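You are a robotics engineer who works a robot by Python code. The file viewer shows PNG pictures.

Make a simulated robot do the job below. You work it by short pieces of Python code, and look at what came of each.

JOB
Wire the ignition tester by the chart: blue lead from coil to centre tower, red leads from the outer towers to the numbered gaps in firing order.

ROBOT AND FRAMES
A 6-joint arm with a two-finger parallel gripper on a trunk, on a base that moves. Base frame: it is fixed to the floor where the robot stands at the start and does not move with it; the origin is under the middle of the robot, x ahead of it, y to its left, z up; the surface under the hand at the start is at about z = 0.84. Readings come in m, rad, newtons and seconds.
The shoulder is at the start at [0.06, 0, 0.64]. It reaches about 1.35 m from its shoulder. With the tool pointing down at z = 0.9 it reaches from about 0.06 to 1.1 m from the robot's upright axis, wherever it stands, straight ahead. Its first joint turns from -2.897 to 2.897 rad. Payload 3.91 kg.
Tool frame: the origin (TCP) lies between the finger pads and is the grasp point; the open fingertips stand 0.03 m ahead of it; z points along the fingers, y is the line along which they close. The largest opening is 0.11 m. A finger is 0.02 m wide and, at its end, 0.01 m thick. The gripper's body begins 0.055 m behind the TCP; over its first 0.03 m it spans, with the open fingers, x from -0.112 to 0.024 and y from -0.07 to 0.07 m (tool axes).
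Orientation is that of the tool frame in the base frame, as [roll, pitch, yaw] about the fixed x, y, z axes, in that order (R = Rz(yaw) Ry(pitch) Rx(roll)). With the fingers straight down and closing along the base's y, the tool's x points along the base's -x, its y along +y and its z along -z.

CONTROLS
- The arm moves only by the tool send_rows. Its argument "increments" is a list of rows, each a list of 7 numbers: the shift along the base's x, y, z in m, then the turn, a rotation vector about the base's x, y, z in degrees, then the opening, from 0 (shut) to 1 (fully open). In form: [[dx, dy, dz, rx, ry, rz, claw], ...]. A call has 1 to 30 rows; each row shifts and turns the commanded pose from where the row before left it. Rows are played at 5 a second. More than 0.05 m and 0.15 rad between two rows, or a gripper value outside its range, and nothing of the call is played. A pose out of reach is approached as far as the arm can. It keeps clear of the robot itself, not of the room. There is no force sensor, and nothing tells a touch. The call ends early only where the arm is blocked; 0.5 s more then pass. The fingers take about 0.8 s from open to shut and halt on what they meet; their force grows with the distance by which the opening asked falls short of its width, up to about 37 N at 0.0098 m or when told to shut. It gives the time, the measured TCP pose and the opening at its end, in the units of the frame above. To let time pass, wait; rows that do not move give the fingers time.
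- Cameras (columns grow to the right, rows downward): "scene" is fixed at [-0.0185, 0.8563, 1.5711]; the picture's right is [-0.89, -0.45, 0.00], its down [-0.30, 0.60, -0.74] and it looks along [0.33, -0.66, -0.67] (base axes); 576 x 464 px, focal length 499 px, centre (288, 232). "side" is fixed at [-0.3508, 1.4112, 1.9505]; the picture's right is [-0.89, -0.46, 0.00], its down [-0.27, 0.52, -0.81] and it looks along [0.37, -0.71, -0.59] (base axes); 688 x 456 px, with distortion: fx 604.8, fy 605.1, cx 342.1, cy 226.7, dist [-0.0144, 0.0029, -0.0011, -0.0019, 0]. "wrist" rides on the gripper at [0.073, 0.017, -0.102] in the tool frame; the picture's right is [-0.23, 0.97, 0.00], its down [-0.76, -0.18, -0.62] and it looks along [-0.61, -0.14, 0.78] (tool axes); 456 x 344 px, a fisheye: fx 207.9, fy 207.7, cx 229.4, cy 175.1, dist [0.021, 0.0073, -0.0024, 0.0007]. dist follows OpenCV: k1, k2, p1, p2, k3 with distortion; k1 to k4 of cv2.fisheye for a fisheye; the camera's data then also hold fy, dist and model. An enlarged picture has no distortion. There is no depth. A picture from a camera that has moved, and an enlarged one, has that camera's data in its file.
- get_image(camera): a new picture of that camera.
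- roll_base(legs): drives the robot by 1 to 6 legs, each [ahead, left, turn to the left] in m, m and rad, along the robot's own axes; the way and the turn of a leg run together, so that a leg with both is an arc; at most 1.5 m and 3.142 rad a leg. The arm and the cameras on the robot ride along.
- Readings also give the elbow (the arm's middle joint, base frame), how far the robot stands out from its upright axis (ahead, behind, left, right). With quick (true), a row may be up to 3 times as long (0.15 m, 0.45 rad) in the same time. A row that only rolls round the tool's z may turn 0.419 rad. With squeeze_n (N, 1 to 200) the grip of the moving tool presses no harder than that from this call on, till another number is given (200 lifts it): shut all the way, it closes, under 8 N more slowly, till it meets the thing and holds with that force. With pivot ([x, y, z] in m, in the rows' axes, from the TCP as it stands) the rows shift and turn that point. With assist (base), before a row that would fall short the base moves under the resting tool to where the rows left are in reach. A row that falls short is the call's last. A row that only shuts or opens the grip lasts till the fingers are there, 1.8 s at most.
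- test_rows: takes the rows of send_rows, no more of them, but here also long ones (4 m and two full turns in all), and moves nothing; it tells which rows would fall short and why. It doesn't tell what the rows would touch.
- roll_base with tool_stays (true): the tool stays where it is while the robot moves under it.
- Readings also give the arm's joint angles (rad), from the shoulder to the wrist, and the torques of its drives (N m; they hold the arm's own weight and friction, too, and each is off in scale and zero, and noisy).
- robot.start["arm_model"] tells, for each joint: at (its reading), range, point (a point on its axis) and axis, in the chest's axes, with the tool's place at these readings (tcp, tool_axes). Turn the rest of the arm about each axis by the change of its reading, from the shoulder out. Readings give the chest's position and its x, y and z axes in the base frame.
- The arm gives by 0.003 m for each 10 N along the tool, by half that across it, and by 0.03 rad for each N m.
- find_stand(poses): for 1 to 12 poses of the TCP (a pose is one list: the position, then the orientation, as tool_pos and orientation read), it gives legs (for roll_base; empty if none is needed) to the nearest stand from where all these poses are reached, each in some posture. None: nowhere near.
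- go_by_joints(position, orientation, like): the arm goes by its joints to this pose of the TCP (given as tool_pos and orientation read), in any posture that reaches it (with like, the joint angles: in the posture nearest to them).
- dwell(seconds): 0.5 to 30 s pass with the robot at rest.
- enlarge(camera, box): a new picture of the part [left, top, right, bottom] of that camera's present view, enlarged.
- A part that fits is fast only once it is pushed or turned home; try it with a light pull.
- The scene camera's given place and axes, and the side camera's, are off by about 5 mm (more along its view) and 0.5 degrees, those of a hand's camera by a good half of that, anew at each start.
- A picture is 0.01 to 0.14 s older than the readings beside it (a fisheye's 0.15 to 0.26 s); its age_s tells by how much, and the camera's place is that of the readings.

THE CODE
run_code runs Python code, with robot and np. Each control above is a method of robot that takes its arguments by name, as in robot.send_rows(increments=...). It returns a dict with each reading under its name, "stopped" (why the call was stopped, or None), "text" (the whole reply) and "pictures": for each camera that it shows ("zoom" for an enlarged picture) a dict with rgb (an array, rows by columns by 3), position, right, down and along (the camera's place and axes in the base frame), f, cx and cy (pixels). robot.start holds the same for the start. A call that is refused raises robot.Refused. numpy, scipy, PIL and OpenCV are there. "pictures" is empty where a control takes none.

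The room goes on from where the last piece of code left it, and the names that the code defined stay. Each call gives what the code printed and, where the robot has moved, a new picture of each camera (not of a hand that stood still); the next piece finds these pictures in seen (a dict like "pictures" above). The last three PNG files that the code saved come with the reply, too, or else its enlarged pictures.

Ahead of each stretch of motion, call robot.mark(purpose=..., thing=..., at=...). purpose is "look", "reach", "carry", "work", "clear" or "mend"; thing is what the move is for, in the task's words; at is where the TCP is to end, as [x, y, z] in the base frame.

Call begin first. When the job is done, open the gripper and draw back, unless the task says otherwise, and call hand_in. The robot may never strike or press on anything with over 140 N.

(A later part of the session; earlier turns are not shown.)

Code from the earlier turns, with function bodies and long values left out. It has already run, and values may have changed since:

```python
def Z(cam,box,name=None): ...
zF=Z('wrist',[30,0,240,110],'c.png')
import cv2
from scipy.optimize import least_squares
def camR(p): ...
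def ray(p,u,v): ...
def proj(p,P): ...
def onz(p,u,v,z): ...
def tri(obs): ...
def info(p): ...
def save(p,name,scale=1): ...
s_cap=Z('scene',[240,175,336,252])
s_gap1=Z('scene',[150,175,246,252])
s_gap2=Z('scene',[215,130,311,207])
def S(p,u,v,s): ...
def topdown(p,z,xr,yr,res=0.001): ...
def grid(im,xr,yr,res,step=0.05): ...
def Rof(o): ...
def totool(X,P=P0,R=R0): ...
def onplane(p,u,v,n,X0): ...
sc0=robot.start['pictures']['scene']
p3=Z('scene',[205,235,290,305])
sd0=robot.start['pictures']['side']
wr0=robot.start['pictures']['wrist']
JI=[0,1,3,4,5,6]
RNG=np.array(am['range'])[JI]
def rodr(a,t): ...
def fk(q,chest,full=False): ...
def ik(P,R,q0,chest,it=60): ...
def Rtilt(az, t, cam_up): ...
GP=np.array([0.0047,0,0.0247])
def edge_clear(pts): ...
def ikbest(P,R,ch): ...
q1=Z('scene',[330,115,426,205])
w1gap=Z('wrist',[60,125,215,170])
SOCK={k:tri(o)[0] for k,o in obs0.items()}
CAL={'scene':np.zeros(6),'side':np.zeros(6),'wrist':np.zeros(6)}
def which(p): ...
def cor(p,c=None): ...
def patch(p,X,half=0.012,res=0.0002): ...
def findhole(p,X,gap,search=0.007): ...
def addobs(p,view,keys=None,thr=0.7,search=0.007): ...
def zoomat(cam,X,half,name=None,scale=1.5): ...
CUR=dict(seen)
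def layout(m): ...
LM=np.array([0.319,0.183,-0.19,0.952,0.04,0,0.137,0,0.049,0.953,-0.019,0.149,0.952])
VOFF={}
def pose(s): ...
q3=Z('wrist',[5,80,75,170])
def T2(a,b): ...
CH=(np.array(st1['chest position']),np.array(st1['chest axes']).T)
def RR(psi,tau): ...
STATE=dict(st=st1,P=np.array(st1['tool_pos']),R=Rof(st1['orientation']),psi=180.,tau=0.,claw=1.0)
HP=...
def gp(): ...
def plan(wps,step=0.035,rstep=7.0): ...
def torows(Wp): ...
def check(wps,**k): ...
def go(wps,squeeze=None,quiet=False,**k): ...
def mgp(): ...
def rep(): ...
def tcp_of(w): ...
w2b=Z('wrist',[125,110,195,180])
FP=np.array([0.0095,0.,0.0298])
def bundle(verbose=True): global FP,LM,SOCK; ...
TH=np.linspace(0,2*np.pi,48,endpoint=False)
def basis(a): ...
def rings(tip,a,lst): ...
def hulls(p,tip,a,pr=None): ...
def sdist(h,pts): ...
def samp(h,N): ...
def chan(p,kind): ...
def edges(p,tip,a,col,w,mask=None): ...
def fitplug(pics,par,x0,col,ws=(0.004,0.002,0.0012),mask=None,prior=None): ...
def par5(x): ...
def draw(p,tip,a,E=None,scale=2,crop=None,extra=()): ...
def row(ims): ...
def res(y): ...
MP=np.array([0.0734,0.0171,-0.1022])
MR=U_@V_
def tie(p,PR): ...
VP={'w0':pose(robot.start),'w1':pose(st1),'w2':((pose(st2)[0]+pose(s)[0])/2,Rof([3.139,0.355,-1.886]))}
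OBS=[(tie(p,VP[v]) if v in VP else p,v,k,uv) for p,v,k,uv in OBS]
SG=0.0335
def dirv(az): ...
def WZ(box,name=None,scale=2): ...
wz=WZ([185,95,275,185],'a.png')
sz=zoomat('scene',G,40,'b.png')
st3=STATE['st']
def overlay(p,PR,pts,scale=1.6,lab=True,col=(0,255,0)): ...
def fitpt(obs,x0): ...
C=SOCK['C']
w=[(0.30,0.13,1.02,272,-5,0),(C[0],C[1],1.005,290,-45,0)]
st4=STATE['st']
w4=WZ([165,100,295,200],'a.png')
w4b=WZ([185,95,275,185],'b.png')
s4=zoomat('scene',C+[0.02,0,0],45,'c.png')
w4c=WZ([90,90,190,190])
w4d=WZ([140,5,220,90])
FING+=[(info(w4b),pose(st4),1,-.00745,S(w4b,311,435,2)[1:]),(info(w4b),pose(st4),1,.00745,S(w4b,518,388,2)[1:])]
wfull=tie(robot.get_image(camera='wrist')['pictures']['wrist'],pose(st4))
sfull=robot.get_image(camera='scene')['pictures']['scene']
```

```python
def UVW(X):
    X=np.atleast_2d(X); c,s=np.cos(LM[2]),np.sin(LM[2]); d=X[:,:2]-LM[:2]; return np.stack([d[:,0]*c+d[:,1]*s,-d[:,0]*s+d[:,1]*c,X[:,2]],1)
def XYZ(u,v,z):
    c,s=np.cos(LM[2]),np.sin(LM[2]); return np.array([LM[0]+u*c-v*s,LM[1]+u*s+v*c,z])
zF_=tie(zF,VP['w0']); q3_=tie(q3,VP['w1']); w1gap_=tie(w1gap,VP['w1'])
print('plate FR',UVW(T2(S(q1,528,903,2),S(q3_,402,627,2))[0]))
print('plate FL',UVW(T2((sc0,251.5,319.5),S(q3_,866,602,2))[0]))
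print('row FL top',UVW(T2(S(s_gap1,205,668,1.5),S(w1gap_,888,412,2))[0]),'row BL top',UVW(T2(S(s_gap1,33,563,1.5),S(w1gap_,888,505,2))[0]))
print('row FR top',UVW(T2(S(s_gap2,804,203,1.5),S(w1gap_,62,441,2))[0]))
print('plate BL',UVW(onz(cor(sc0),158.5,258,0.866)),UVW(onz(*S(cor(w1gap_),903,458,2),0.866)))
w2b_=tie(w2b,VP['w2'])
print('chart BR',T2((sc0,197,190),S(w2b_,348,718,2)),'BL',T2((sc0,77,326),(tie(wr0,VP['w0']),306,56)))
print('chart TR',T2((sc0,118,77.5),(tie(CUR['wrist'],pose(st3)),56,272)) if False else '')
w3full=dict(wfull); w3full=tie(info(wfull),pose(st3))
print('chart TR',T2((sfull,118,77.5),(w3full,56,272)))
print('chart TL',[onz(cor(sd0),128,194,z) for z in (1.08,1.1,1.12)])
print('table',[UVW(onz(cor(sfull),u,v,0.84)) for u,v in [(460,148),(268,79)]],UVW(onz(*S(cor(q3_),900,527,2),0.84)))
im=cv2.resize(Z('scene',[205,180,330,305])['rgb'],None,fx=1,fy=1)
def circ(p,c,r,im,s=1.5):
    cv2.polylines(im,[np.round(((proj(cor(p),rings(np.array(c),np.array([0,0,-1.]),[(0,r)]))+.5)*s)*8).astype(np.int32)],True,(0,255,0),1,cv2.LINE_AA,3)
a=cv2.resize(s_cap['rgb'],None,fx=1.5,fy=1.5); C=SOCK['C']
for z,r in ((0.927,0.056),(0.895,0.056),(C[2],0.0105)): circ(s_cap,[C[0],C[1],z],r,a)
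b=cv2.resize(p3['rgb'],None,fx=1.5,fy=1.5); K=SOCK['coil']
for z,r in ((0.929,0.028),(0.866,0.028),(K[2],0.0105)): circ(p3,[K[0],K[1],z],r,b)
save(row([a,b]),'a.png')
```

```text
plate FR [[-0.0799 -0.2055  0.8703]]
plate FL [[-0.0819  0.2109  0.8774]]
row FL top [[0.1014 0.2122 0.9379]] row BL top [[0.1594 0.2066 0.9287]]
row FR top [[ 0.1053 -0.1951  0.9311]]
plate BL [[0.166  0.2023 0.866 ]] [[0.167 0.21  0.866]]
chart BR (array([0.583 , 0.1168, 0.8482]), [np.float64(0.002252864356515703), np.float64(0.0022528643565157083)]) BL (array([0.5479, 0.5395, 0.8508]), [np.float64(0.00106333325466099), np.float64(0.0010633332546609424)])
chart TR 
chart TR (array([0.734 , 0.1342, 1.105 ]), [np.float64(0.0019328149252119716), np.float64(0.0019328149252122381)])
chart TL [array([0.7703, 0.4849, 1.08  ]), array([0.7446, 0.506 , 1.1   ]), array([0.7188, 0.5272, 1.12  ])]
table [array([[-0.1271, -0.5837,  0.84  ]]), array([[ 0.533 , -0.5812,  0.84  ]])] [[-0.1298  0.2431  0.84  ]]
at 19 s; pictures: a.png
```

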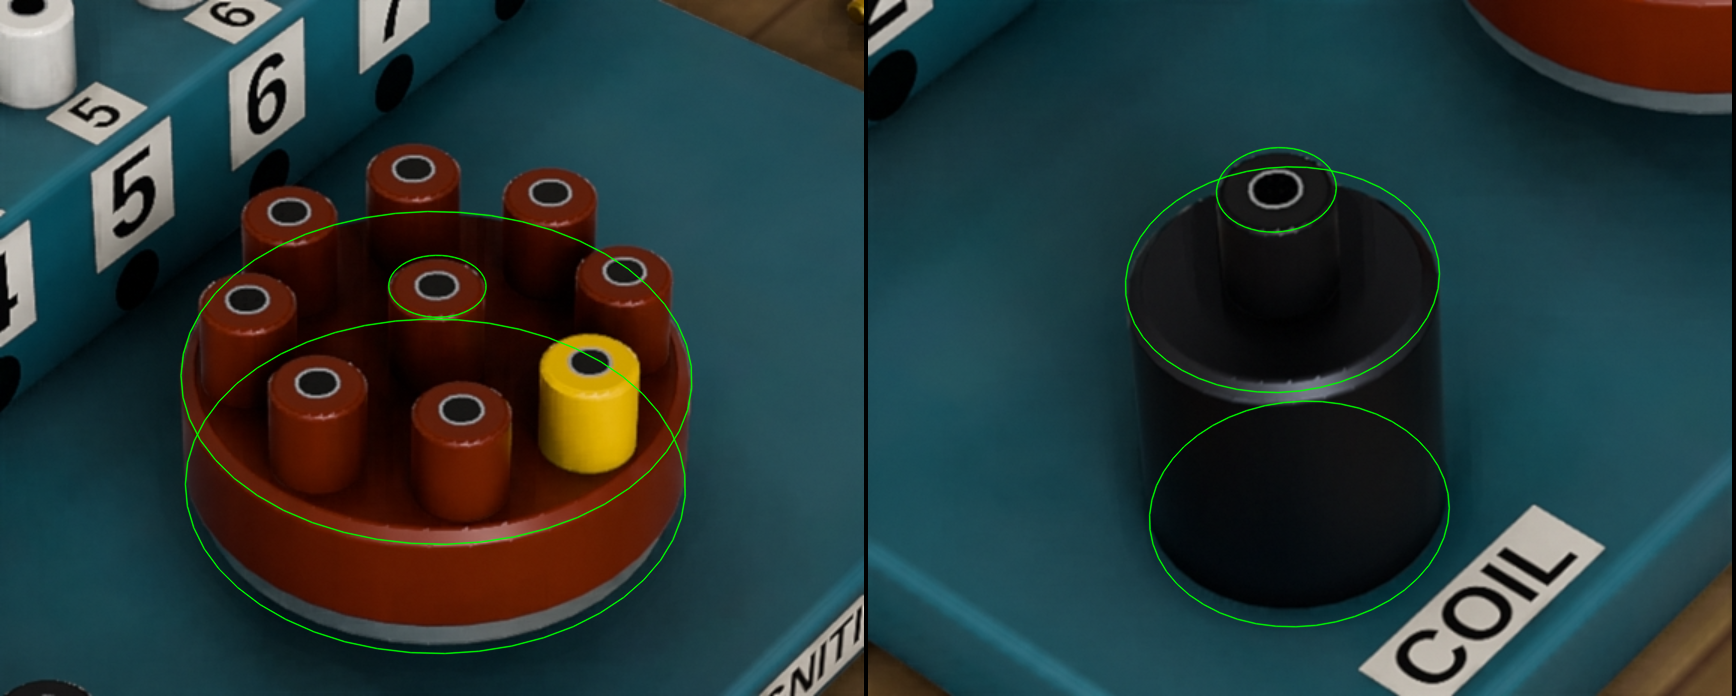

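```python
ZT=0.8405; ZP=0.871
def sbox(p,lo,hi):
    q=np.maximum(np.array(lo)-p,p-np.array(hi)); return np.linalg.norm(np.maximum(q,0),axis=1)+np.minimum(q.max(1),0)
def scyl(X,c,r,z0,z1):
    q=np.stack([np.hypot(X[:,0]-c[0],X[:,1]-c[1])-r,np.maximum(z0-X[:,2],X[:,2]-z1)],1); return np.linalg.norm(np.maximum(q,0),axis=1)+np.minimum(q.max(1),0)
cB=np.array([0.581,0.117,0.841]);ce1=np.array([0.546,0.54,0.841])-cB;ce1/=np.linalg.norm(ce1);ce2=np.array([0.734,0.134,1.105])-cB;ce2-=ce1*(ce2@ce1);cL=np.linalg.norm(ce2);ce2/=cL;cF=np.stack([ce1,ce2,np.cross(ce1,ce2)],1)
PLUGGED=set()
def sdf(X,skip=()):
    U=UVW(X); D={}
    D['table']=sbox(U,[-0.13,-0.585,0.7],[0.535,1.5,ZT]); D['wall']=U[:,1]+0.60
    D['plate']=sbox(U,[-0.081,-0.21,0.8],[0.17,0.21,ZP]); D['row']=sbox(U,[0.104,-0.2,0.8],[0.162,0.202,0.928])
    D['cap']=scyl(X,SOCK['C'],0.056,0.8,0.929); D['coilbody']=scyl(X,SOCK['coil'],0.028,0.8,0.929)
    D['chart']=sbox((X-cB)@cF,[0,0,-0.004],[0.425,cL,0.004])
    for k,c in SOCK.items():
        if k in skip: continue
        D[k]=scyl(X,c,0.0105,0.9,c[2])
        if k in PLUGGED: D['p'+k]=np.minimum(scyl(X,c,0.0087,c[2],c[2]+0.028),scyl(X,c,0.005,c[2],c[2]+0.04))
    return D
def boxpts(lo,hi,d):
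    g=[np.linspace(a,b,max(2,int(np.ceil((b-a)/d))+1)) for a,b in zip(lo,hi)]; G_=np.stack(np.meshgrid(*g,indexing='ij'),-1).reshape(-1,3)
    return G_[(np.isclose(G_,lo)|np.isclose(G_,hi)).any(1)]
def polyext(poly,y0,y1,d=0.008):
    c=np.array(poly+[poly[0]]); n=int(np.linalg.norm(np.diff(c,axis=0),axis=1).sum()/d); s=samp(np.array(poly),n)
    return np.array([(x,y,z) for x,z in s for y in np.linspace(y0,y1,int((y1-y0)/d)+2)])
_f=np.vstack([boxpts([-.01,0,.003],[.01,.0102,.03],.0035),boxpts([-.011,0,-.055],[.011,.016,.004],.006)])
HB={'rail':boxpts([-.024,-.07,-.085],[.024,.07,-.055],.01),'body':boxpts([-.031,-.07,-.115],[.031,.07,-.08],.012),
    'cam':polyext([(.055,-.112),(.068,-.092),(.09,-.104),(.096,-.12),(.085,-.136),(.06,-.13)],-0.003,.037),
    'copper':polyext([(-.045,-.05),(-.07,-.036),(-.091,-.035),(-.113,-.088),(-.11,-.1),(-.09,-.15),(-.04,-.14)],-.05,.022),
    'wrist':np.array([(0.058*np.cos(t),0.058*np.sin(t),z) for t in TH[::3] for z in(-.14,-.17,-.2,-.23,-.26)])}
def handpts(gap):
    f=np.vstack([_f+[0,gap/2,0],(_f+[0,gap/2,0])*[1,-1,1]]); return dict(finger=f,**HB)
def clear(P,R,gap,skip=(),parts=None):
    out=[]
    for a,pts in handpts(gap).items():
        if parts and a not in parts: continue
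        D=sdf(pts@R.T+P,skip); k=min(D,key=lambda k:D[k].min()); out.append((round(float(D[k].min()),4),a,k))
    return sorted(out)
def check(wps,skip=(),**k):
    Wp=plan(wps,**k); rows,poses=torows(Wp); q=np.array(STATE['st']['joint angles'])[JI]; Q=[];ec=9;worst={}
    for i,((P,R),w) in enumerate(zip(poses,Wp)):
        q,e=ik(P,R,q,CH); Q.append(q); ec=min(ec,edge_clear(fk(q,CH,True)[2]))
        for d,a,o in clear(P,R,max(w[5],0.015),skip):
            if a not in worst or d<worst[a][0]: worst[a]=(d,o,i)
    Q=np.array(Q); print('rows',len(rows),'qmin',Q.min(0).round(2),'qmax',Q.max(0).round(2),'dq',np.abs(np.diff(Q,axis=0)).max().round(2) if len(Q)>1 else 0,'LIMIT!' if ((Q<RNG[:,0]+.02)|(Q>RNG[:,1]-.02)).any() else 'ok','edge %.3f'%ec)
    print('  ',worst)
def fingermask(PR,gap):
    P,R=PR
    def m(p,pts):
        keep=np.ones(len(pts),bool); px=p['f']/np.dot(P-p['position'],p['along'])
        for sg in(1,-1):
            B=np.array([(x,sg*(gap/2+y),z) for x in(-.01,.01) for y,z in((0,.03),(.01,.03),(0,-.05),(.016,-.05),(.016,.0))])
            uv=proj(p,B@R.T+P); h=uv[cv2.convexHull(uv.astype(np.float32),returnPoints=False)[:,0]]; keep&=sdist(h,pts)[0]>0.0006*px
        return keep
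    return m
def inhand(x):
    al=np.radians(x[3]-1000); be=np.radians(x[4]-1000); a=np.array([-np.sin(al)*np.cos(be),np.sin(be),np.cos(al)*np.cos(be)]); n=np.array([np.cos(al),0,np.sin(al)])
    return GP+n*x[0]+np.array([0,x[1],0])+a*(SG+x[2]),a
def fithand(pics,PR,col,x0,sig=(0.002,0.0005,0.003,3,1),ws=(0.002,0.0012,0.001),name=None):
    P,R=PR
    def par(x): t,a=inhand(x); return P+R@t,R@a
    x0=np.array(x0,float); xp=x0.copy(); xp[1]=0; xp[4]=1000
    x,e,E=fitplug(pics,par,x0,col,ws=ws,mask=fingermask(PR,0.015),prior=lambda x:0.6*(x-xp)/np.array(sig))
    if name: save(row([draw(p,*par(x),Ei,2,260) for p,Ei in zip(pics,E)]),name)
    return x,e
c3b=Z('scene',[290,105,430,225])
x,e=fithand([w4b],pose(st4),'blue',[0,0,0,1045,1000],name='a.png'); print(x,e,inhand(x))
x2,e=fithand([wz,sz],wz['PR'],'blue',[0,0,0,1045,1000],name='b.png'); print(x2,e,inhand(x2))
K=SOCK['coil']
w=[(C[0]+0.018,C[1]+0.07,1.015,295,-45,0),(K[0],K[1],0.997,300,-45,0)]
check(w)
```

```text
[  -0.0006   -0.        0.0004 1044.123   999.9561] 0.042070275429427526 (array([-0.0194, -0.    ,  0.0486]), array([-0.6962, -0.0008,  0.7178]))
[  -0.0003   -0.0002    0.0001 1045.258   999.3434] 0.15580215234810013 (array([-0.0194, -0.0006,  0.0481]), array([-0.7102, -0.0115,  0.7039]))
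rows 5 qmin [-0.81 -0.17  1.87 -0.76  1.59 -1.27] qmax [-0.62 -0.07  1.93 -0.75  1.61 -1.21] dq 0.05 ok edge 0.231
   {'copper': (0.0363, 'coil', 0), 'finger': (0.0318, 'coil', 4), 'rail': (0.099, 'coil', 2), 'body': (0.1096, 'coil', 0), 'wrist': (0.1413, 'coil', 0), 'cam': (0.1758, 'coil', 4)}
at 19 s; pictures: a.png, b.png
```

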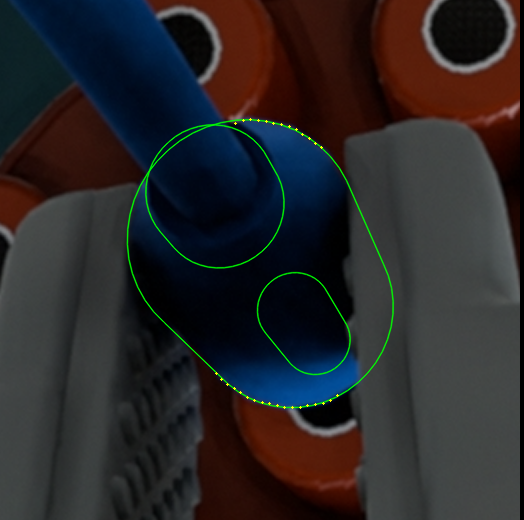

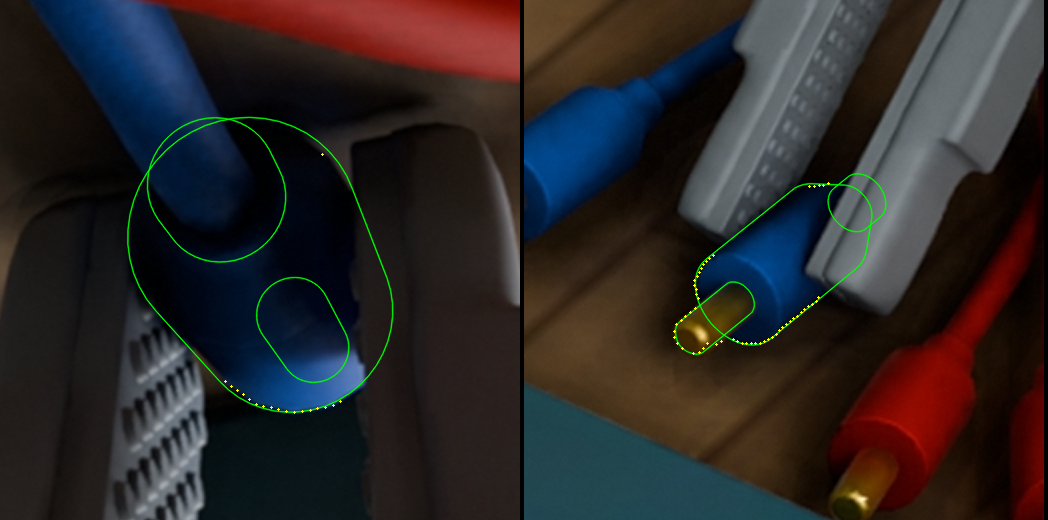

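```python
HX=x.copy(); HX[3]=1044.5
BIAS=np.array([-0.0007,-0.0017,0.0022])
def wp_tip(tipW,psi,tau,gap=0,hx=None):
    t,a=inhand(HX if hx is None else hx); R=RR(psi,tau)
    return (*(np.array(tipW)-R@(t-GP)-BIAS),psi,tau,gap)
robot.mark(purpose='carry',thing='blue lead',at=tcp_of((*(K+[0,0,0.019]),300,-45)))
w=[(C[0]+0.018,C[1]+0.07,1.012,295,-44.5,0),wp_tip(K+[0,0,0.009],300,-44.5)]
go(w,step=0.025)
```

```text
t 20.5 gp [0.3194 0.3323 0.9938] err mm [-1.7 -1.7  1.9] rot [-0.12  0.29 -0.12] gap 0.0149 tq [-1.76, -14.71, 2.13, -27.31, -1.07, 0.94, 0.07]
at 21 s; pictures: scene, wrist, side
```

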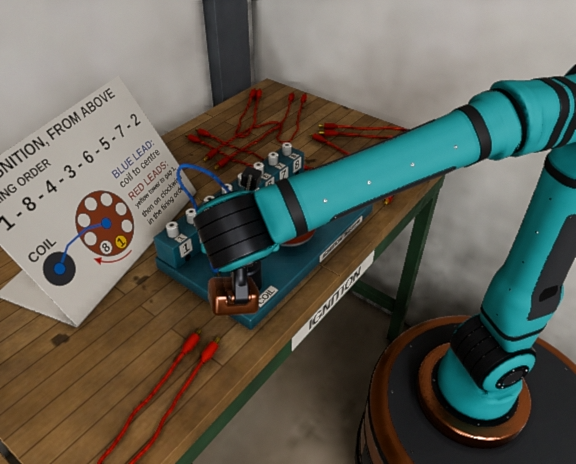

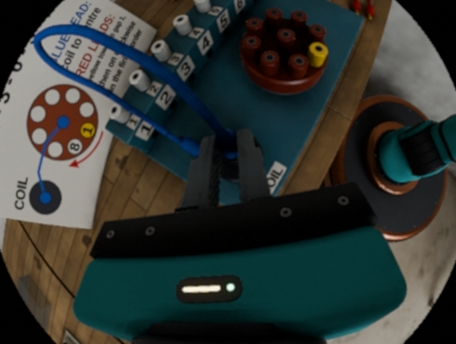

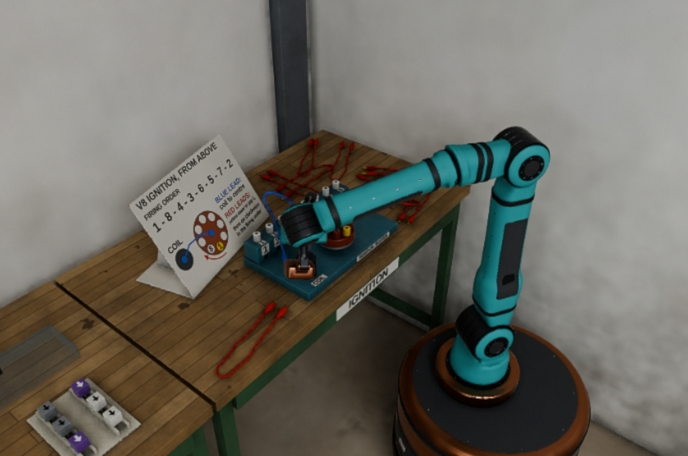

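```python
w5=WZ([185,95,275,185]); 
P,R=pose(STATE['st']); t,a=inhand(HX)
save(draw(w5,P+R@t,R@a,extra=[(K,0.0046),(K,0.0105)]),'a.png')
w5b=WZ([60,60,230,215],'b.png')
s5=zoomat('scene',K+[0.02,0,-0.02],48,'c.png')
print('tip-hole mm',((P+R@t-K)*1000).round(1),R@a)
```

```text
tip-hole mm [-1.2 -0.1  8.8] [-0.0044 -0.0017 -1.    ]
at 22 s; pictures: a.png, b.png, c.png
```

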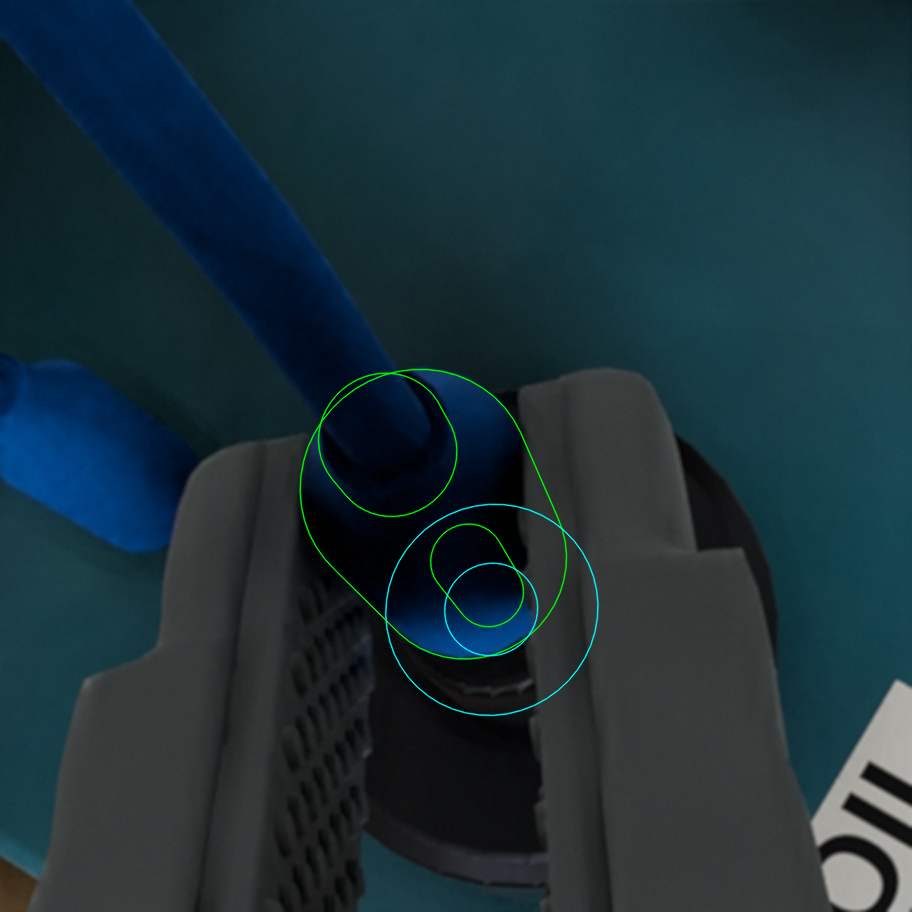

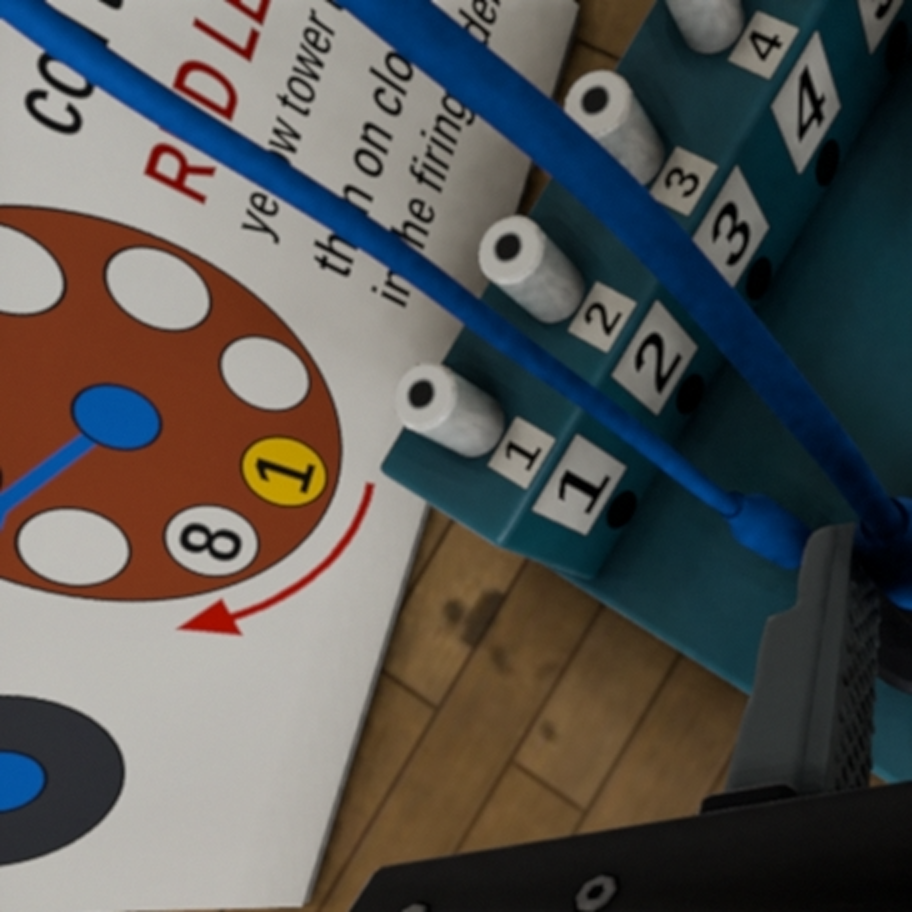

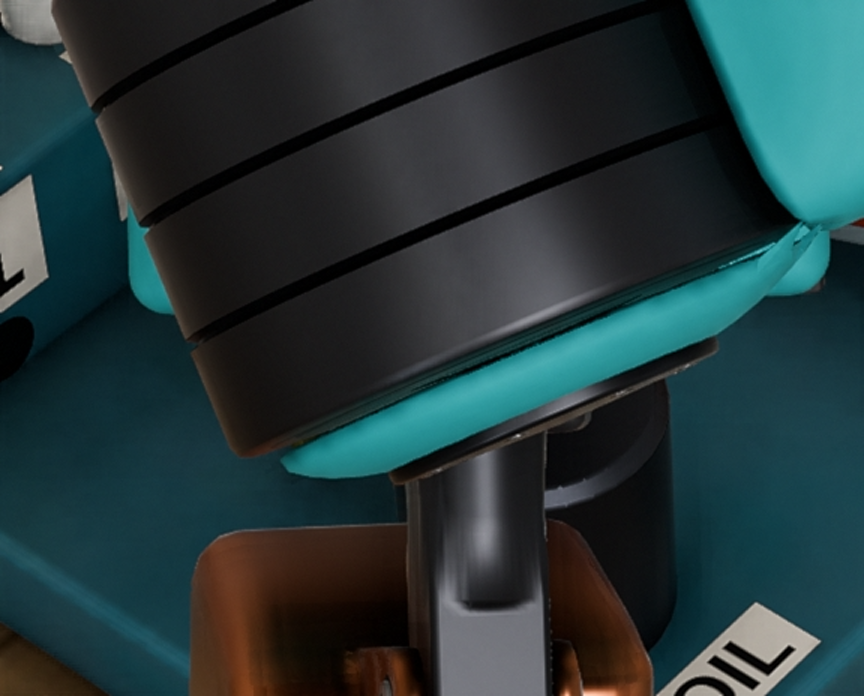

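```python
VN=[10]
WM=dict(info(wr0))
def refine(keys=None,thr=0.86,store=True,show=None):
    """true tool pose from the socket holes that the wrist camera sees"""
    PR=pose(STATE['st']); full=cor(tie(WM,PR)); todo={}
    for k,X in SOCK.items():
        if k in PLUGGED or (keys and k not in keys): continue
        u,v=proj(full,X)[0]
        if 30<u<426 and 12<v<215 and np.hypot(u-229,v-175)<225 and np.dot(X-full['position'],full['along'])>0: todo[k]=(u,v)
    got=[];zs=[]
    while todo:
        k0=min(todo,key=lambda k:np.linalg.norm(SOCK[k]-PR[0])); near=[k for k in todo if np.abs(np.subtract(todo[k],todo[k0])).max()<50]
        c=np.array([todo[k] for k in near]); m=(c.max(0)+c.min(0))/2; h=max(38,(c.max(0)-c.min(0)).max()/2+20)
        z=WZ([int(max(0,m[0]-h)),int(max(0,m[1]-h)),int(min(456,m[0]+h)),int(min(344,m[1]+h))]); zs.append(z)
        for k in near:
            r=findhole(z,SOCK[k],k[0]=='G',0.005); todo.pop(k)
            if r and r[1]>thr: got.append((info(z),k,r[0],r[1]))
    def res(o): return np.concatenate([(proj(cor(p,CAL['wrist']+o),SOCK[k])[0]-uv)/0.4 for p,k,uv,sc in got]+[o/np.array([.0006]*3+[.002]*3)])
    s=least_squares(res,np.zeros(6),x_scale=.001,loss='soft_l1',f_scale=2); o=s.x
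    c0=cor(tie(WM,PR)); c1=cor(tie(WM,PR),CAL['wrist']+o); dR=camR(c1).T@camR(c0)
    P=c1['position']+dR@(PR[0]-c0['position']); R=dR@PR[1]
    if store and got:
        VN[0]+=1; v='w%d'%VN[0]; VOFF[v]=o; OBS.extend((p,v,k,uv) for p,k,uv,sc in got)
    print('holes',[k for p,k,uv,sc in got],'res %.2f'%(np.std(s.fun[:-6]) if got else 0),'gp shift mm',((P+R@GP-mgp())*1000).round(1))
    return P,R
def offs(key,PR):
    t,a=inhand(HX); P,R=PR; d=P+R@t-SOCK[key]; print('tip-hole mm',(d*1000).round(2),'axis',(R@a).round(3)); return d
PR=refine(); d=offs('coil',PR)
bundle()
PR=refine(store=False); d=offs('coil',PR)
```

```text
holes ['C', 'T1', 'T2', 'T3', 'T4', 'T5', 'T6', 'T7', 'T8', 'G1', 'G2', 'G3', 'G4'] res 0.14 gp shift mm [-0.5  1.8 -0.2]
tip-hole mm [-1.7   1.85  8.58] axis [-0.005  0.002 -1.   ]
layout [ 0.3118  0.1815 -0.1892  0.9516  0.041  -0.0001  0.14    0.0001  0.05    0.9487 -0.0201  0.15    0.9516] sd [0.0003 0.0003 0.0011 0.0006]
{'scene': array([ 0.006 ,  0.0007,  0.0039, -0.0011,  0.0011, -0.0085]), 'side': array([ 0.0029, -0.0018, -0.0035,  0.0035, -0.0005, -0.0038]), 'wrist': array([ 0.0005,  0.001 , -0.0089, -0.0003,  0.0013, -0.0001])} [0.0097 0.0009 0.0287]
sd wrist [0.0002 0.0003 0.0005 0.0009 0.0011 0.001 ]
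{'scene': 0.1, 'w0': 0.3, 'w1': 0.32, 'side': 0.21, 'w2': 0.32, 'w4': 0.13, 'w11': 0.14, 'fing': 1.05}
{'w0': [-0.1, -0.6, -0.0, 1.0, 0.2, 1.4], 'w1': [-0.1, 0.6, 0.7, -1.1, 0.3, 0.8], 'w11': [-0.1, 0.8, -0.0, -3.1, -0.8, 0.2], 'w2': [-0.4, 0.3, -0.3, 0.6, -1.7, -0.9], 'w4': [0.4, 0.1, -0.1, -0.4, 0.9, 0.2]}
holes ['C', 'T1', 'T2', 'T3', 'T4', 'T5', 'T6', 'T7', 'T8', 'G1', 'G2', 'G3', 'G4'] res 0.14 gp shift mm [-0.2  1.2 -0.1]
tip-hole mm [-1.55  1.48  8.19] axis [-0.005  0.002 -1.   ]
at 22 s; pictures: 098_zoom.png, 099_zoom.png, 100_zoom.png
```

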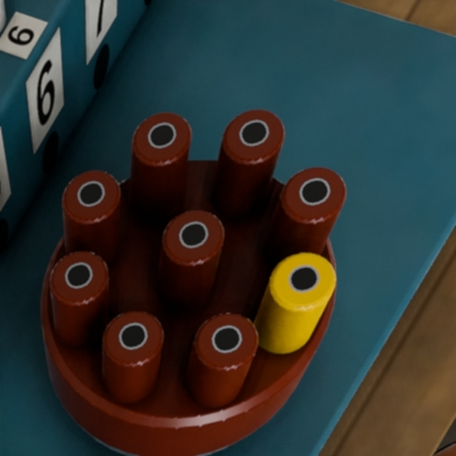

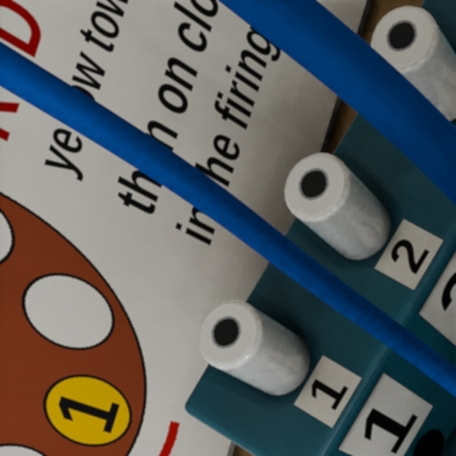

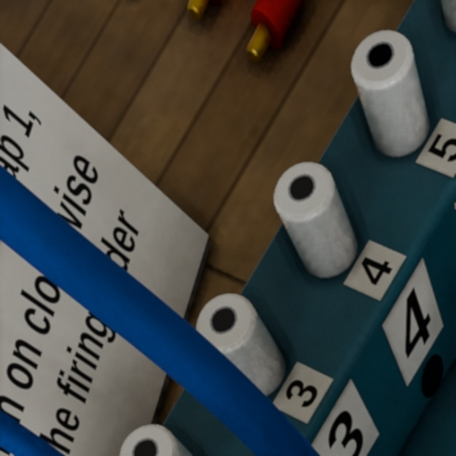

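```python
w5r=tie(w5,PR)
x,e=fithand([w5r],PR,'blue',HX,sig=(0.002,0.0005,0.0007,1,1)); print(x,e); HX=x
d=offs('coil',PR)
def bright(p,g=0.55):
    q=dict(p); q['rgb']=(255*(p['rgb']/255.)**g).astype(np.uint8); return q
t,a=inhand(HX); K=SOCK['coil']
save(draw(bright(w5r),PR[0]+PR[1]@t,PR[1]@a,extra=[(K-[0,0,.0012],0.0105),(K-[0,0,.0245],0.028)]),'a.png')
```

```text
[  -0.0008   -0.0001    0.0004 1044.6574  999.8891] 0.03812682499784319
tip-hole mm [-1.59  1.75  8.23] axis [-0.005  0.004 -1.   ]
at 22 s; pictures: a.png
```

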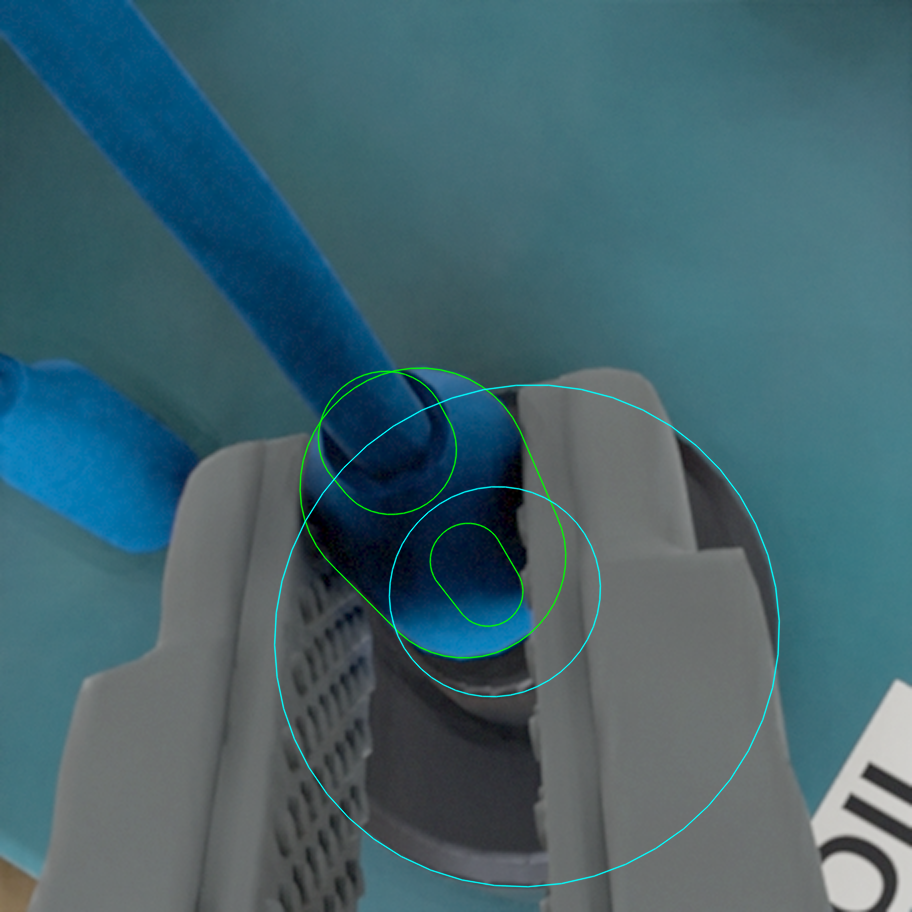

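```python
def rel(d,gap=None,step=0.035,quiet=False,**k):
    return go([(*(gp()+np.array(d)),STATE['psi'],STATE['tau'],STATE['claw']*0.11 if gap is None else gap)],step=step,quiet=quiet,**k)
robot.mark(purpose='work',thing='blue lead',at=tcp_of((*(K+[0,0,0.019]),300,-44.5)))
rel([-d[0],-d[1],-d[2]+0.002])
PR=refine(); d=offs('coil',PR)
save(Z('scene',[200,230,290,320]),'a.png')
```

```text
t 22.9 gp [0.3216 0.3312 0.9854] err mm [-1.1 -1.1 -0.2] rot [-0.12  0.29 -0.12] gap 0.0149 tq [-1.13, -14.25, 2.2, -27.37, -0.9, 0.78, -0.02]
holes ['C', 'T2', 'T3', 'T4', 'T5', 'T8', 'T1', 'G1', 'G2', 'G3', 'G4'] res 0.33 gp shift mm [0.1 0.5 2.2]
tip-hole mm [ 0.95 -0.12  2.06] axis [-0.004  0.003 -1.   ]
at 23 s; pictures: scene, wrist, side, a.png
```

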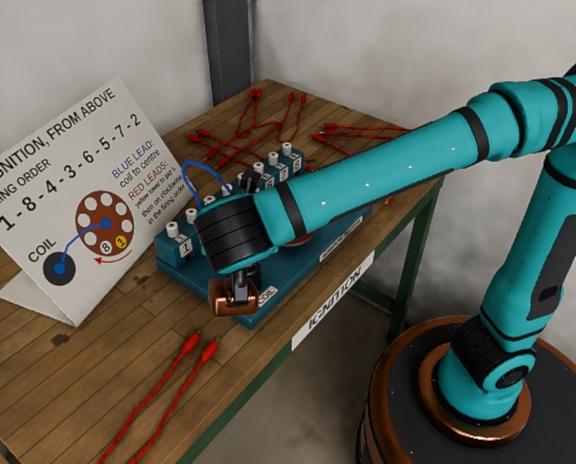

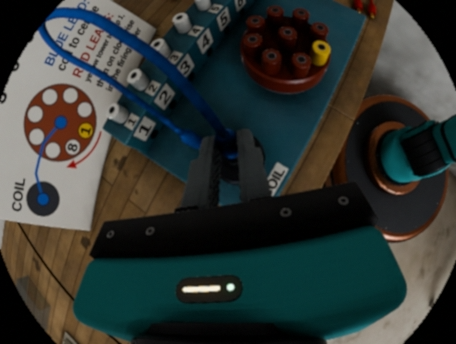

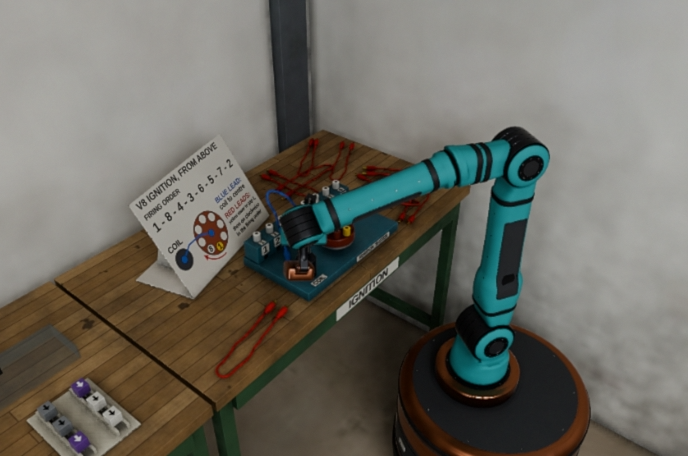

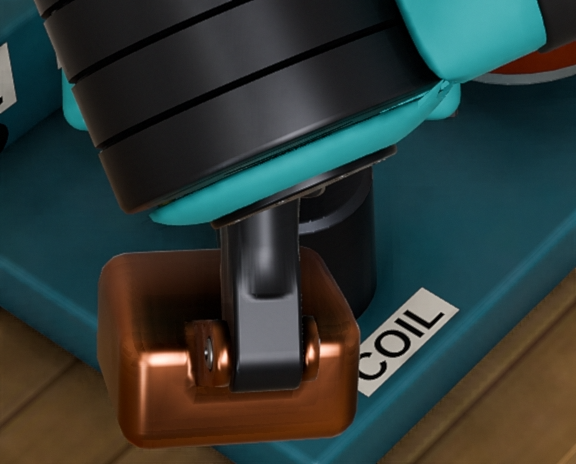

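```python
OBS=[o for o in OBS if o[1]!='w%d'%VN[0]]
PR=refine(); d=offs('coil',PR)
g=robot.get_image(camera='wrist')['pictures']['wrist']; Pg=g['position']-camR(g).T@MR@MP; Rg=camR(g).T@MR; print('from given camera pose',Pg+Rg@GP,'reading',mgp(),'refined',PR[0]+PR[1]@GP,'cmd',gp())
g=w5['given']; Rg=g[1].T@MR; print('before: given',g[0]-Rg@MP+Rg@GP)
```

```text
holes ['C', 'T2', 'T3', 'T4', 'T5', 'T8', 'T1', 'G1', 'G2', 'G3', 'G4'] res 0.33 gp shift mm [0.1 0.5 2.2]
tip-hole mm [ 0.95 -0.12  2.06] axis [-0.004  0.003 -1.   ]
from given camera pose [0.3224 0.3305 0.9865] reading [0.3216 0.3312 0.9854] refined [0.3217 0.3317 0.9875] cmd [0.3227 0.3322 0.9856]
before: given [0.3181 0.3331 0.9917]
at 23 s; pictures: 111_zoom.png, 112_zoom.png, 113_zoom.png
```

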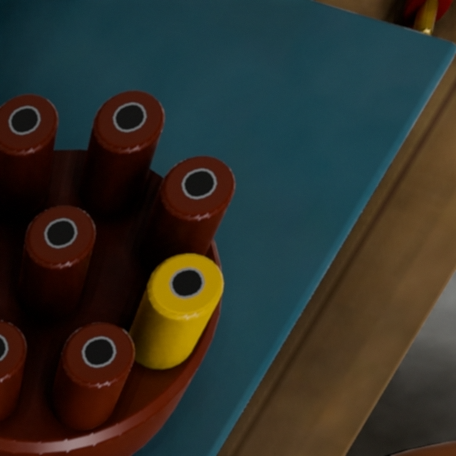

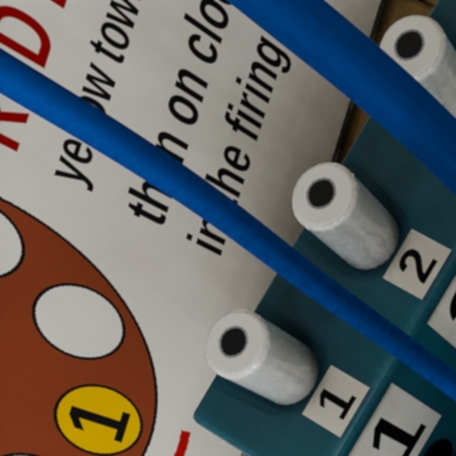

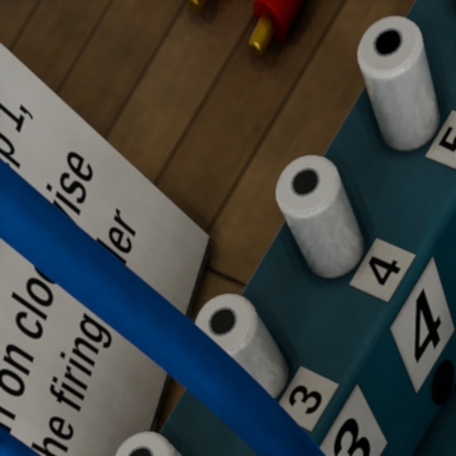

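```python
def bundle(verbose=True):
    global LM,SOCK,FP
    views=sorted({o[1] for o in OBS}-{'scene','side'})
    def unpack(x): return x[:13],{'scene':x[13:19],'side':x[19:25],'wrist':x[25:31]},x[31:34],{v:x[34+6*i:40+6*i] for i,v in enumerate(views)}
    groups={}
    for p,v,k,uv in OBS: g=groups.setdefault((v,p['f'],p['cx'],p['cy']),[p,v,[],[]]); g[2].append(k); g[3].append(uv)
    def res(x,split=False):
        m,cal,fp,vo=unpack(x); D=layout(m); r=[];per={}
        for p,v,ks,uvs in groups.values():
            c=cal[v] if v in cal else cal['wrist']+vo[v]
            e=(proj(cor(p,c),np.array([D[k] for k in ks]))-np.array(uvs))/0.15; r.append(e.ravel()); per.setdefault(v,[]).extend(e.ravel())
        for p,(P,R),sx,y,uv in FING:
            e=(proj(cor(p,cal['wrist']),P+R@np.array([sx*fp[0],y+np.sign(y)*fp[1],fp[2]]))[0]-uv)/(1.5 if sx>0 else 4); r.append(e); per.setdefault('fing',[]).extend(e)
        if split: return per
        r.append((fp-np.array([.0097,0,.0298]))/np.array([.0005,.0006,.0005]))
        r.append((m[[4,5,6,7,8,10,11]]-np.array([.041,0,.14,0,.05,-.02,.15]))/np.array([.0001,.001,.0001,.0001,.00003,.0001,.0001]))
        for k,s in (('scene',1),('side',1),('wrist',0.55)): r.append(cal[k]/(s*np.array([.004,.004,.008,.007,.007,.007])))
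        for v in views: r.append(vo[v]/np.array([.001]*3+[.0025]*3))
        return np.concatenate(r)
    x0=np.concatenate([LM,CAL['scene'],CAL['side'],CAL['wrist'],FP]+[VOFF.get(v,np.zeros(6)) for v in views])
    s=least_squares(res,x0,x_scale=0.001,loss='soft_l1',f_scale=2,max_nfev=15)
    LM,cal,FP,vo=unpack(s.x); CAL.update(cal); VOFF.update(vo); SOCK=layout(LM)
    sd=np.sqrt(np.diag(np.linalg.inv(s.jac.T@s.jac)))
    if verbose:
        print('layout',LM,'sd',sd[:4]);print(CAL,FP);print('sd wrist',sd[25:31])
        print({v:round(float(np.std(e)),2) for v,e in res(s.x,True).items()}); print({v:(o*1000).round(1).tolist() for v,o in vo.items()})
def refine(keys=None,thr=0.86,store=False,PR=None):
    PR=PR or pose(STATE['st']); full=cor(tie(WM,PR)); todo={}
    for k,X in SOCK.items():
        if k in PLUGGED or (keys and k not in keys): continue
        u,v=proj(full,X)[0]
        if 30<u<426 and 12<v<215 and np.hypot(u-229,v-175)<225 and np.dot(X-full['position'],full['along'])>0: todo[k]=(u,v)
    got=[]
    while todo:
        k0=min(todo,key=lambda k:np.linalg.norm(SOCK[k]-PR[0])); near=[k for k in todo if np.abs(np.subtract(todo[k],todo[k0])).max()<50]
        c=np.array([todo[k] for k in near]); m=(c.max(0)+c.min(0))/2; h=max(38,(c.max(0)-c.min(0)).max()/2+20)
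        z=tie(Z('wrist',[int(max(0,m[0]-h)),int(max(0,m[1]-h)),int(min(456,m[0]+h)),int(min(344,m[1]+h))]),PR)
        for k in near:
            r=findhole(z,SOCK[k],k[0]=='G',0.005); todo.pop(k)
            if r and r[1]>thr: got.append((info(z),k,r[0],r[1]))
    sg=[0.15 if sc>0.92 else 0.6 for p,k,uv,sc in got]
    def res(o): return np.concatenate([(proj(cor(p,CAL['wrist']+o),SOCK[k])[0]-uv)/s_ for (p,k,uv,sc),s_ in zip(got,sg)]+[o/np.array([.001]*3+[.0025]*3)])
    s=least_squares(res,np.zeros(6),x_scale=.001,loss='soft_l1',f_scale=2); o=s.x
    def toPR(o):
        c0=cor(tie(WM,PR)); c1=cor(tie(WM,PR),CAL['wrist']+o); dR=camR(c1).T@camR(c0); return c1['position']+dR@(PR[0]-c0['position']),dR@PR[1]
    P,R=toPR(o); tp=inhand(HX)[0]; f=lambda o:toPR(o)[0]+toPR(o)[1]@tp
    J=np.stack([(f(o+1e-4*e)-f(o))/1e-4 for e in np.eye(6)],1); sd=np.sqrt(np.diag(J@np.linalg.inv(s.jac.T@s.jac)@J.T))
    if store and got:
        VN[0]+=1; v='w%d'%VN[0]; VOFF[v]=o; OBS.extend((p,v,k,uv) for p,k,uv,sc in got if sc>0.9)
    print('holes',[k for p,k,uv,sc in got],'res %.2f'%(np.std(s.fun[:-6]) if got else 0),'vs reading',((P+R@GP-mgp())*1000).round(1),'vs cmd',((P+R@GP-gp())*1000).round(1),'sd',(sd*1000).round(2))
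    return P,R
bundle()
PR=refine(); w5r=tie(w5,PR)
x,e=fithand([w5r],PR,'blue',HX,sig=(0.002,0.0005,0.0007,1,1)); print(x,e); HX=x
d=offs('coil',PR)
w6=tie(Z('wrist',[185,95,275,185]),PR); t,a=inhand(HX); K=SOCK['coil']
save(draw(bright(w6),PR[0]+PR[1]@t,PR[1]@a,extra=[(K-[0,0,.0012],0.0105),(K-[0,0,.0245],0.028)]),'a.png')
```

```text
layout [ 0.3118  0.1813 -0.1894  0.9505  0.041  -0.0002  0.14   -0.      0.05    0.9476 -0.02    0.15    0.9505] sd [0.0005 0.0005 0.0012 0.0008]
{'scene': array([ 0.0054,  0.0011,  0.0051, -0.0013,  0.0018, -0.0086]), 'side': array([ 0.0019, -0.0016, -0.0023,  0.0032,  0.0001, -0.004 ]), 'wrist': array([ 0.0005,  0.0005, -0.0083, -0.0003,  0.0013,  0.0005])} [0.0097 0.0009 0.0295]
sd wrist [0.0002 0.0004 0.0007 0.0011 0.0011 0.0012]
{'scene': 0.29, 'w0': 0.86, 'w1': 0.47, 'side': 0.66, 'w2': 0.73, 'w4': 0.33, 'w11': 0.33, 'w13': 0.56, 'fing': 0.59}
{'w0': [-0.6, -1.0, -0.1, -0.2, 0.6, 1.2], 'w1': [-0.0, 1.6, 1.7, 1.6, -0.7, 0.7], 'w11': [0.0, 1.1, 0.4, -3.5, -0.3, 0.1], 'w13': [-0.4, 0.2, -1.8, -2.6, -0.1, 0.2], 'w2': [-0.6, 0.3, -0.6, 1.9, -1.6, -0.3], 'w4': [0.7, 0.6, 0.5, -0.2, 0.8, 0.0]}
holes ['C', 'T2', 'T3', 'T4', 'T5', 'T7', 'T8', 'T1', 'G1', 'G2', 'G3', 'G4'] res 0.22 vs reading [-0.1  0.8  1.7] vs cmd [-1.2 -0.3  1.5] sd [0.07 0.06 0.08]
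[  -0.0004   -0.        0.0004 1044.5627  999.9719] 0.044909928013236004
tip-hole mm [ 0.82 -0.11  2.62] axis [-0.006  0.001 -1.   ]
at 23 s; pictures: a.png
```

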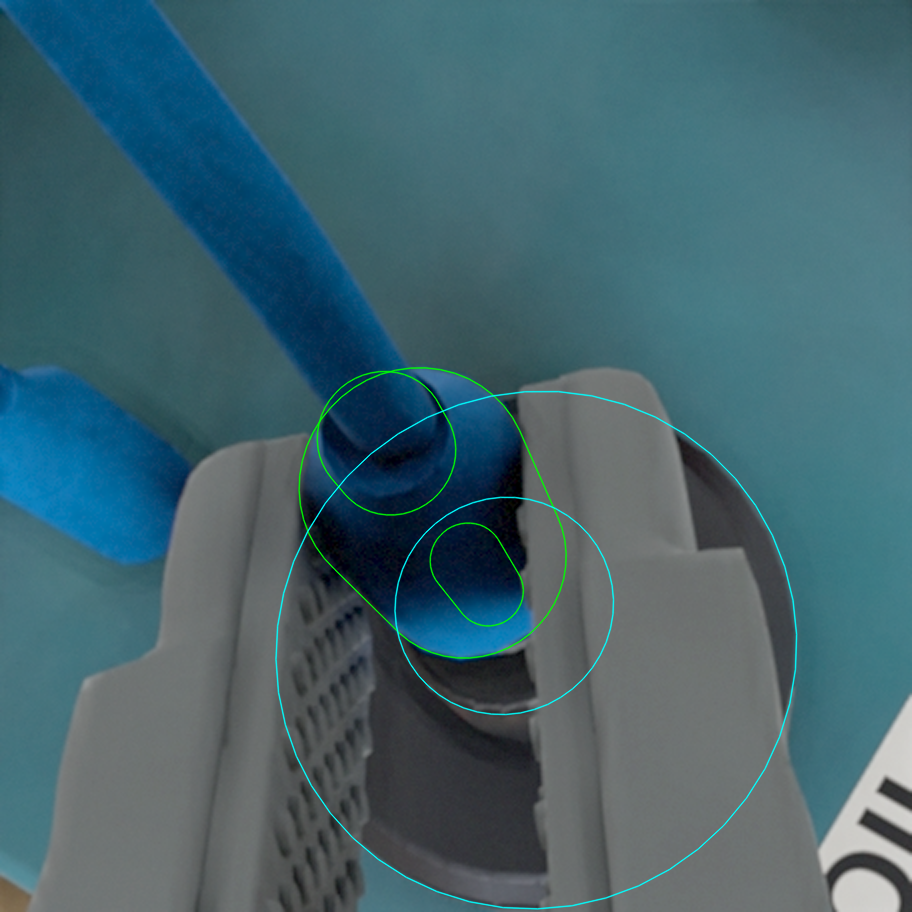

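```python
g0=gp()
go([(*(g0+[-0.0007,0.0001,-0.0015]),300,-44.5,0),(*(g0+[-0.0007,0.0001,-0.010]),300,-44.5,0)],step=0.003)
PR=refine(); d=offs('coil',PR)
```

```text
t 24.1 gp [0.3216 0.3312 0.9781] err mm [-0.5 -1.1  2.5] rot [-0.06  0.18 -0.12] gap 0.0149 tq [-1.81, -12.23, 2.7, -24.4, -0.22, 0.42, -0.03]
holes ['C', 'T2', 'T3', 'T4', 'T5', 'T1', 'T8', 'G1', 'G2', 'G3', 'G4'] res 0.33 vs reading [-1.1  0.7  1.1] vs cmd [-1.5 -0.4  3.6] sd [0.12 0.12 0.11]
tip-hole mm [-0.12 -0.21 -5.28] axis [-0.003 -0.001 -1.   ]
at 24 s; pictures: scene, wrist, side, 124_zoom.png, 125_zoom.png, 126_zoom.png
```

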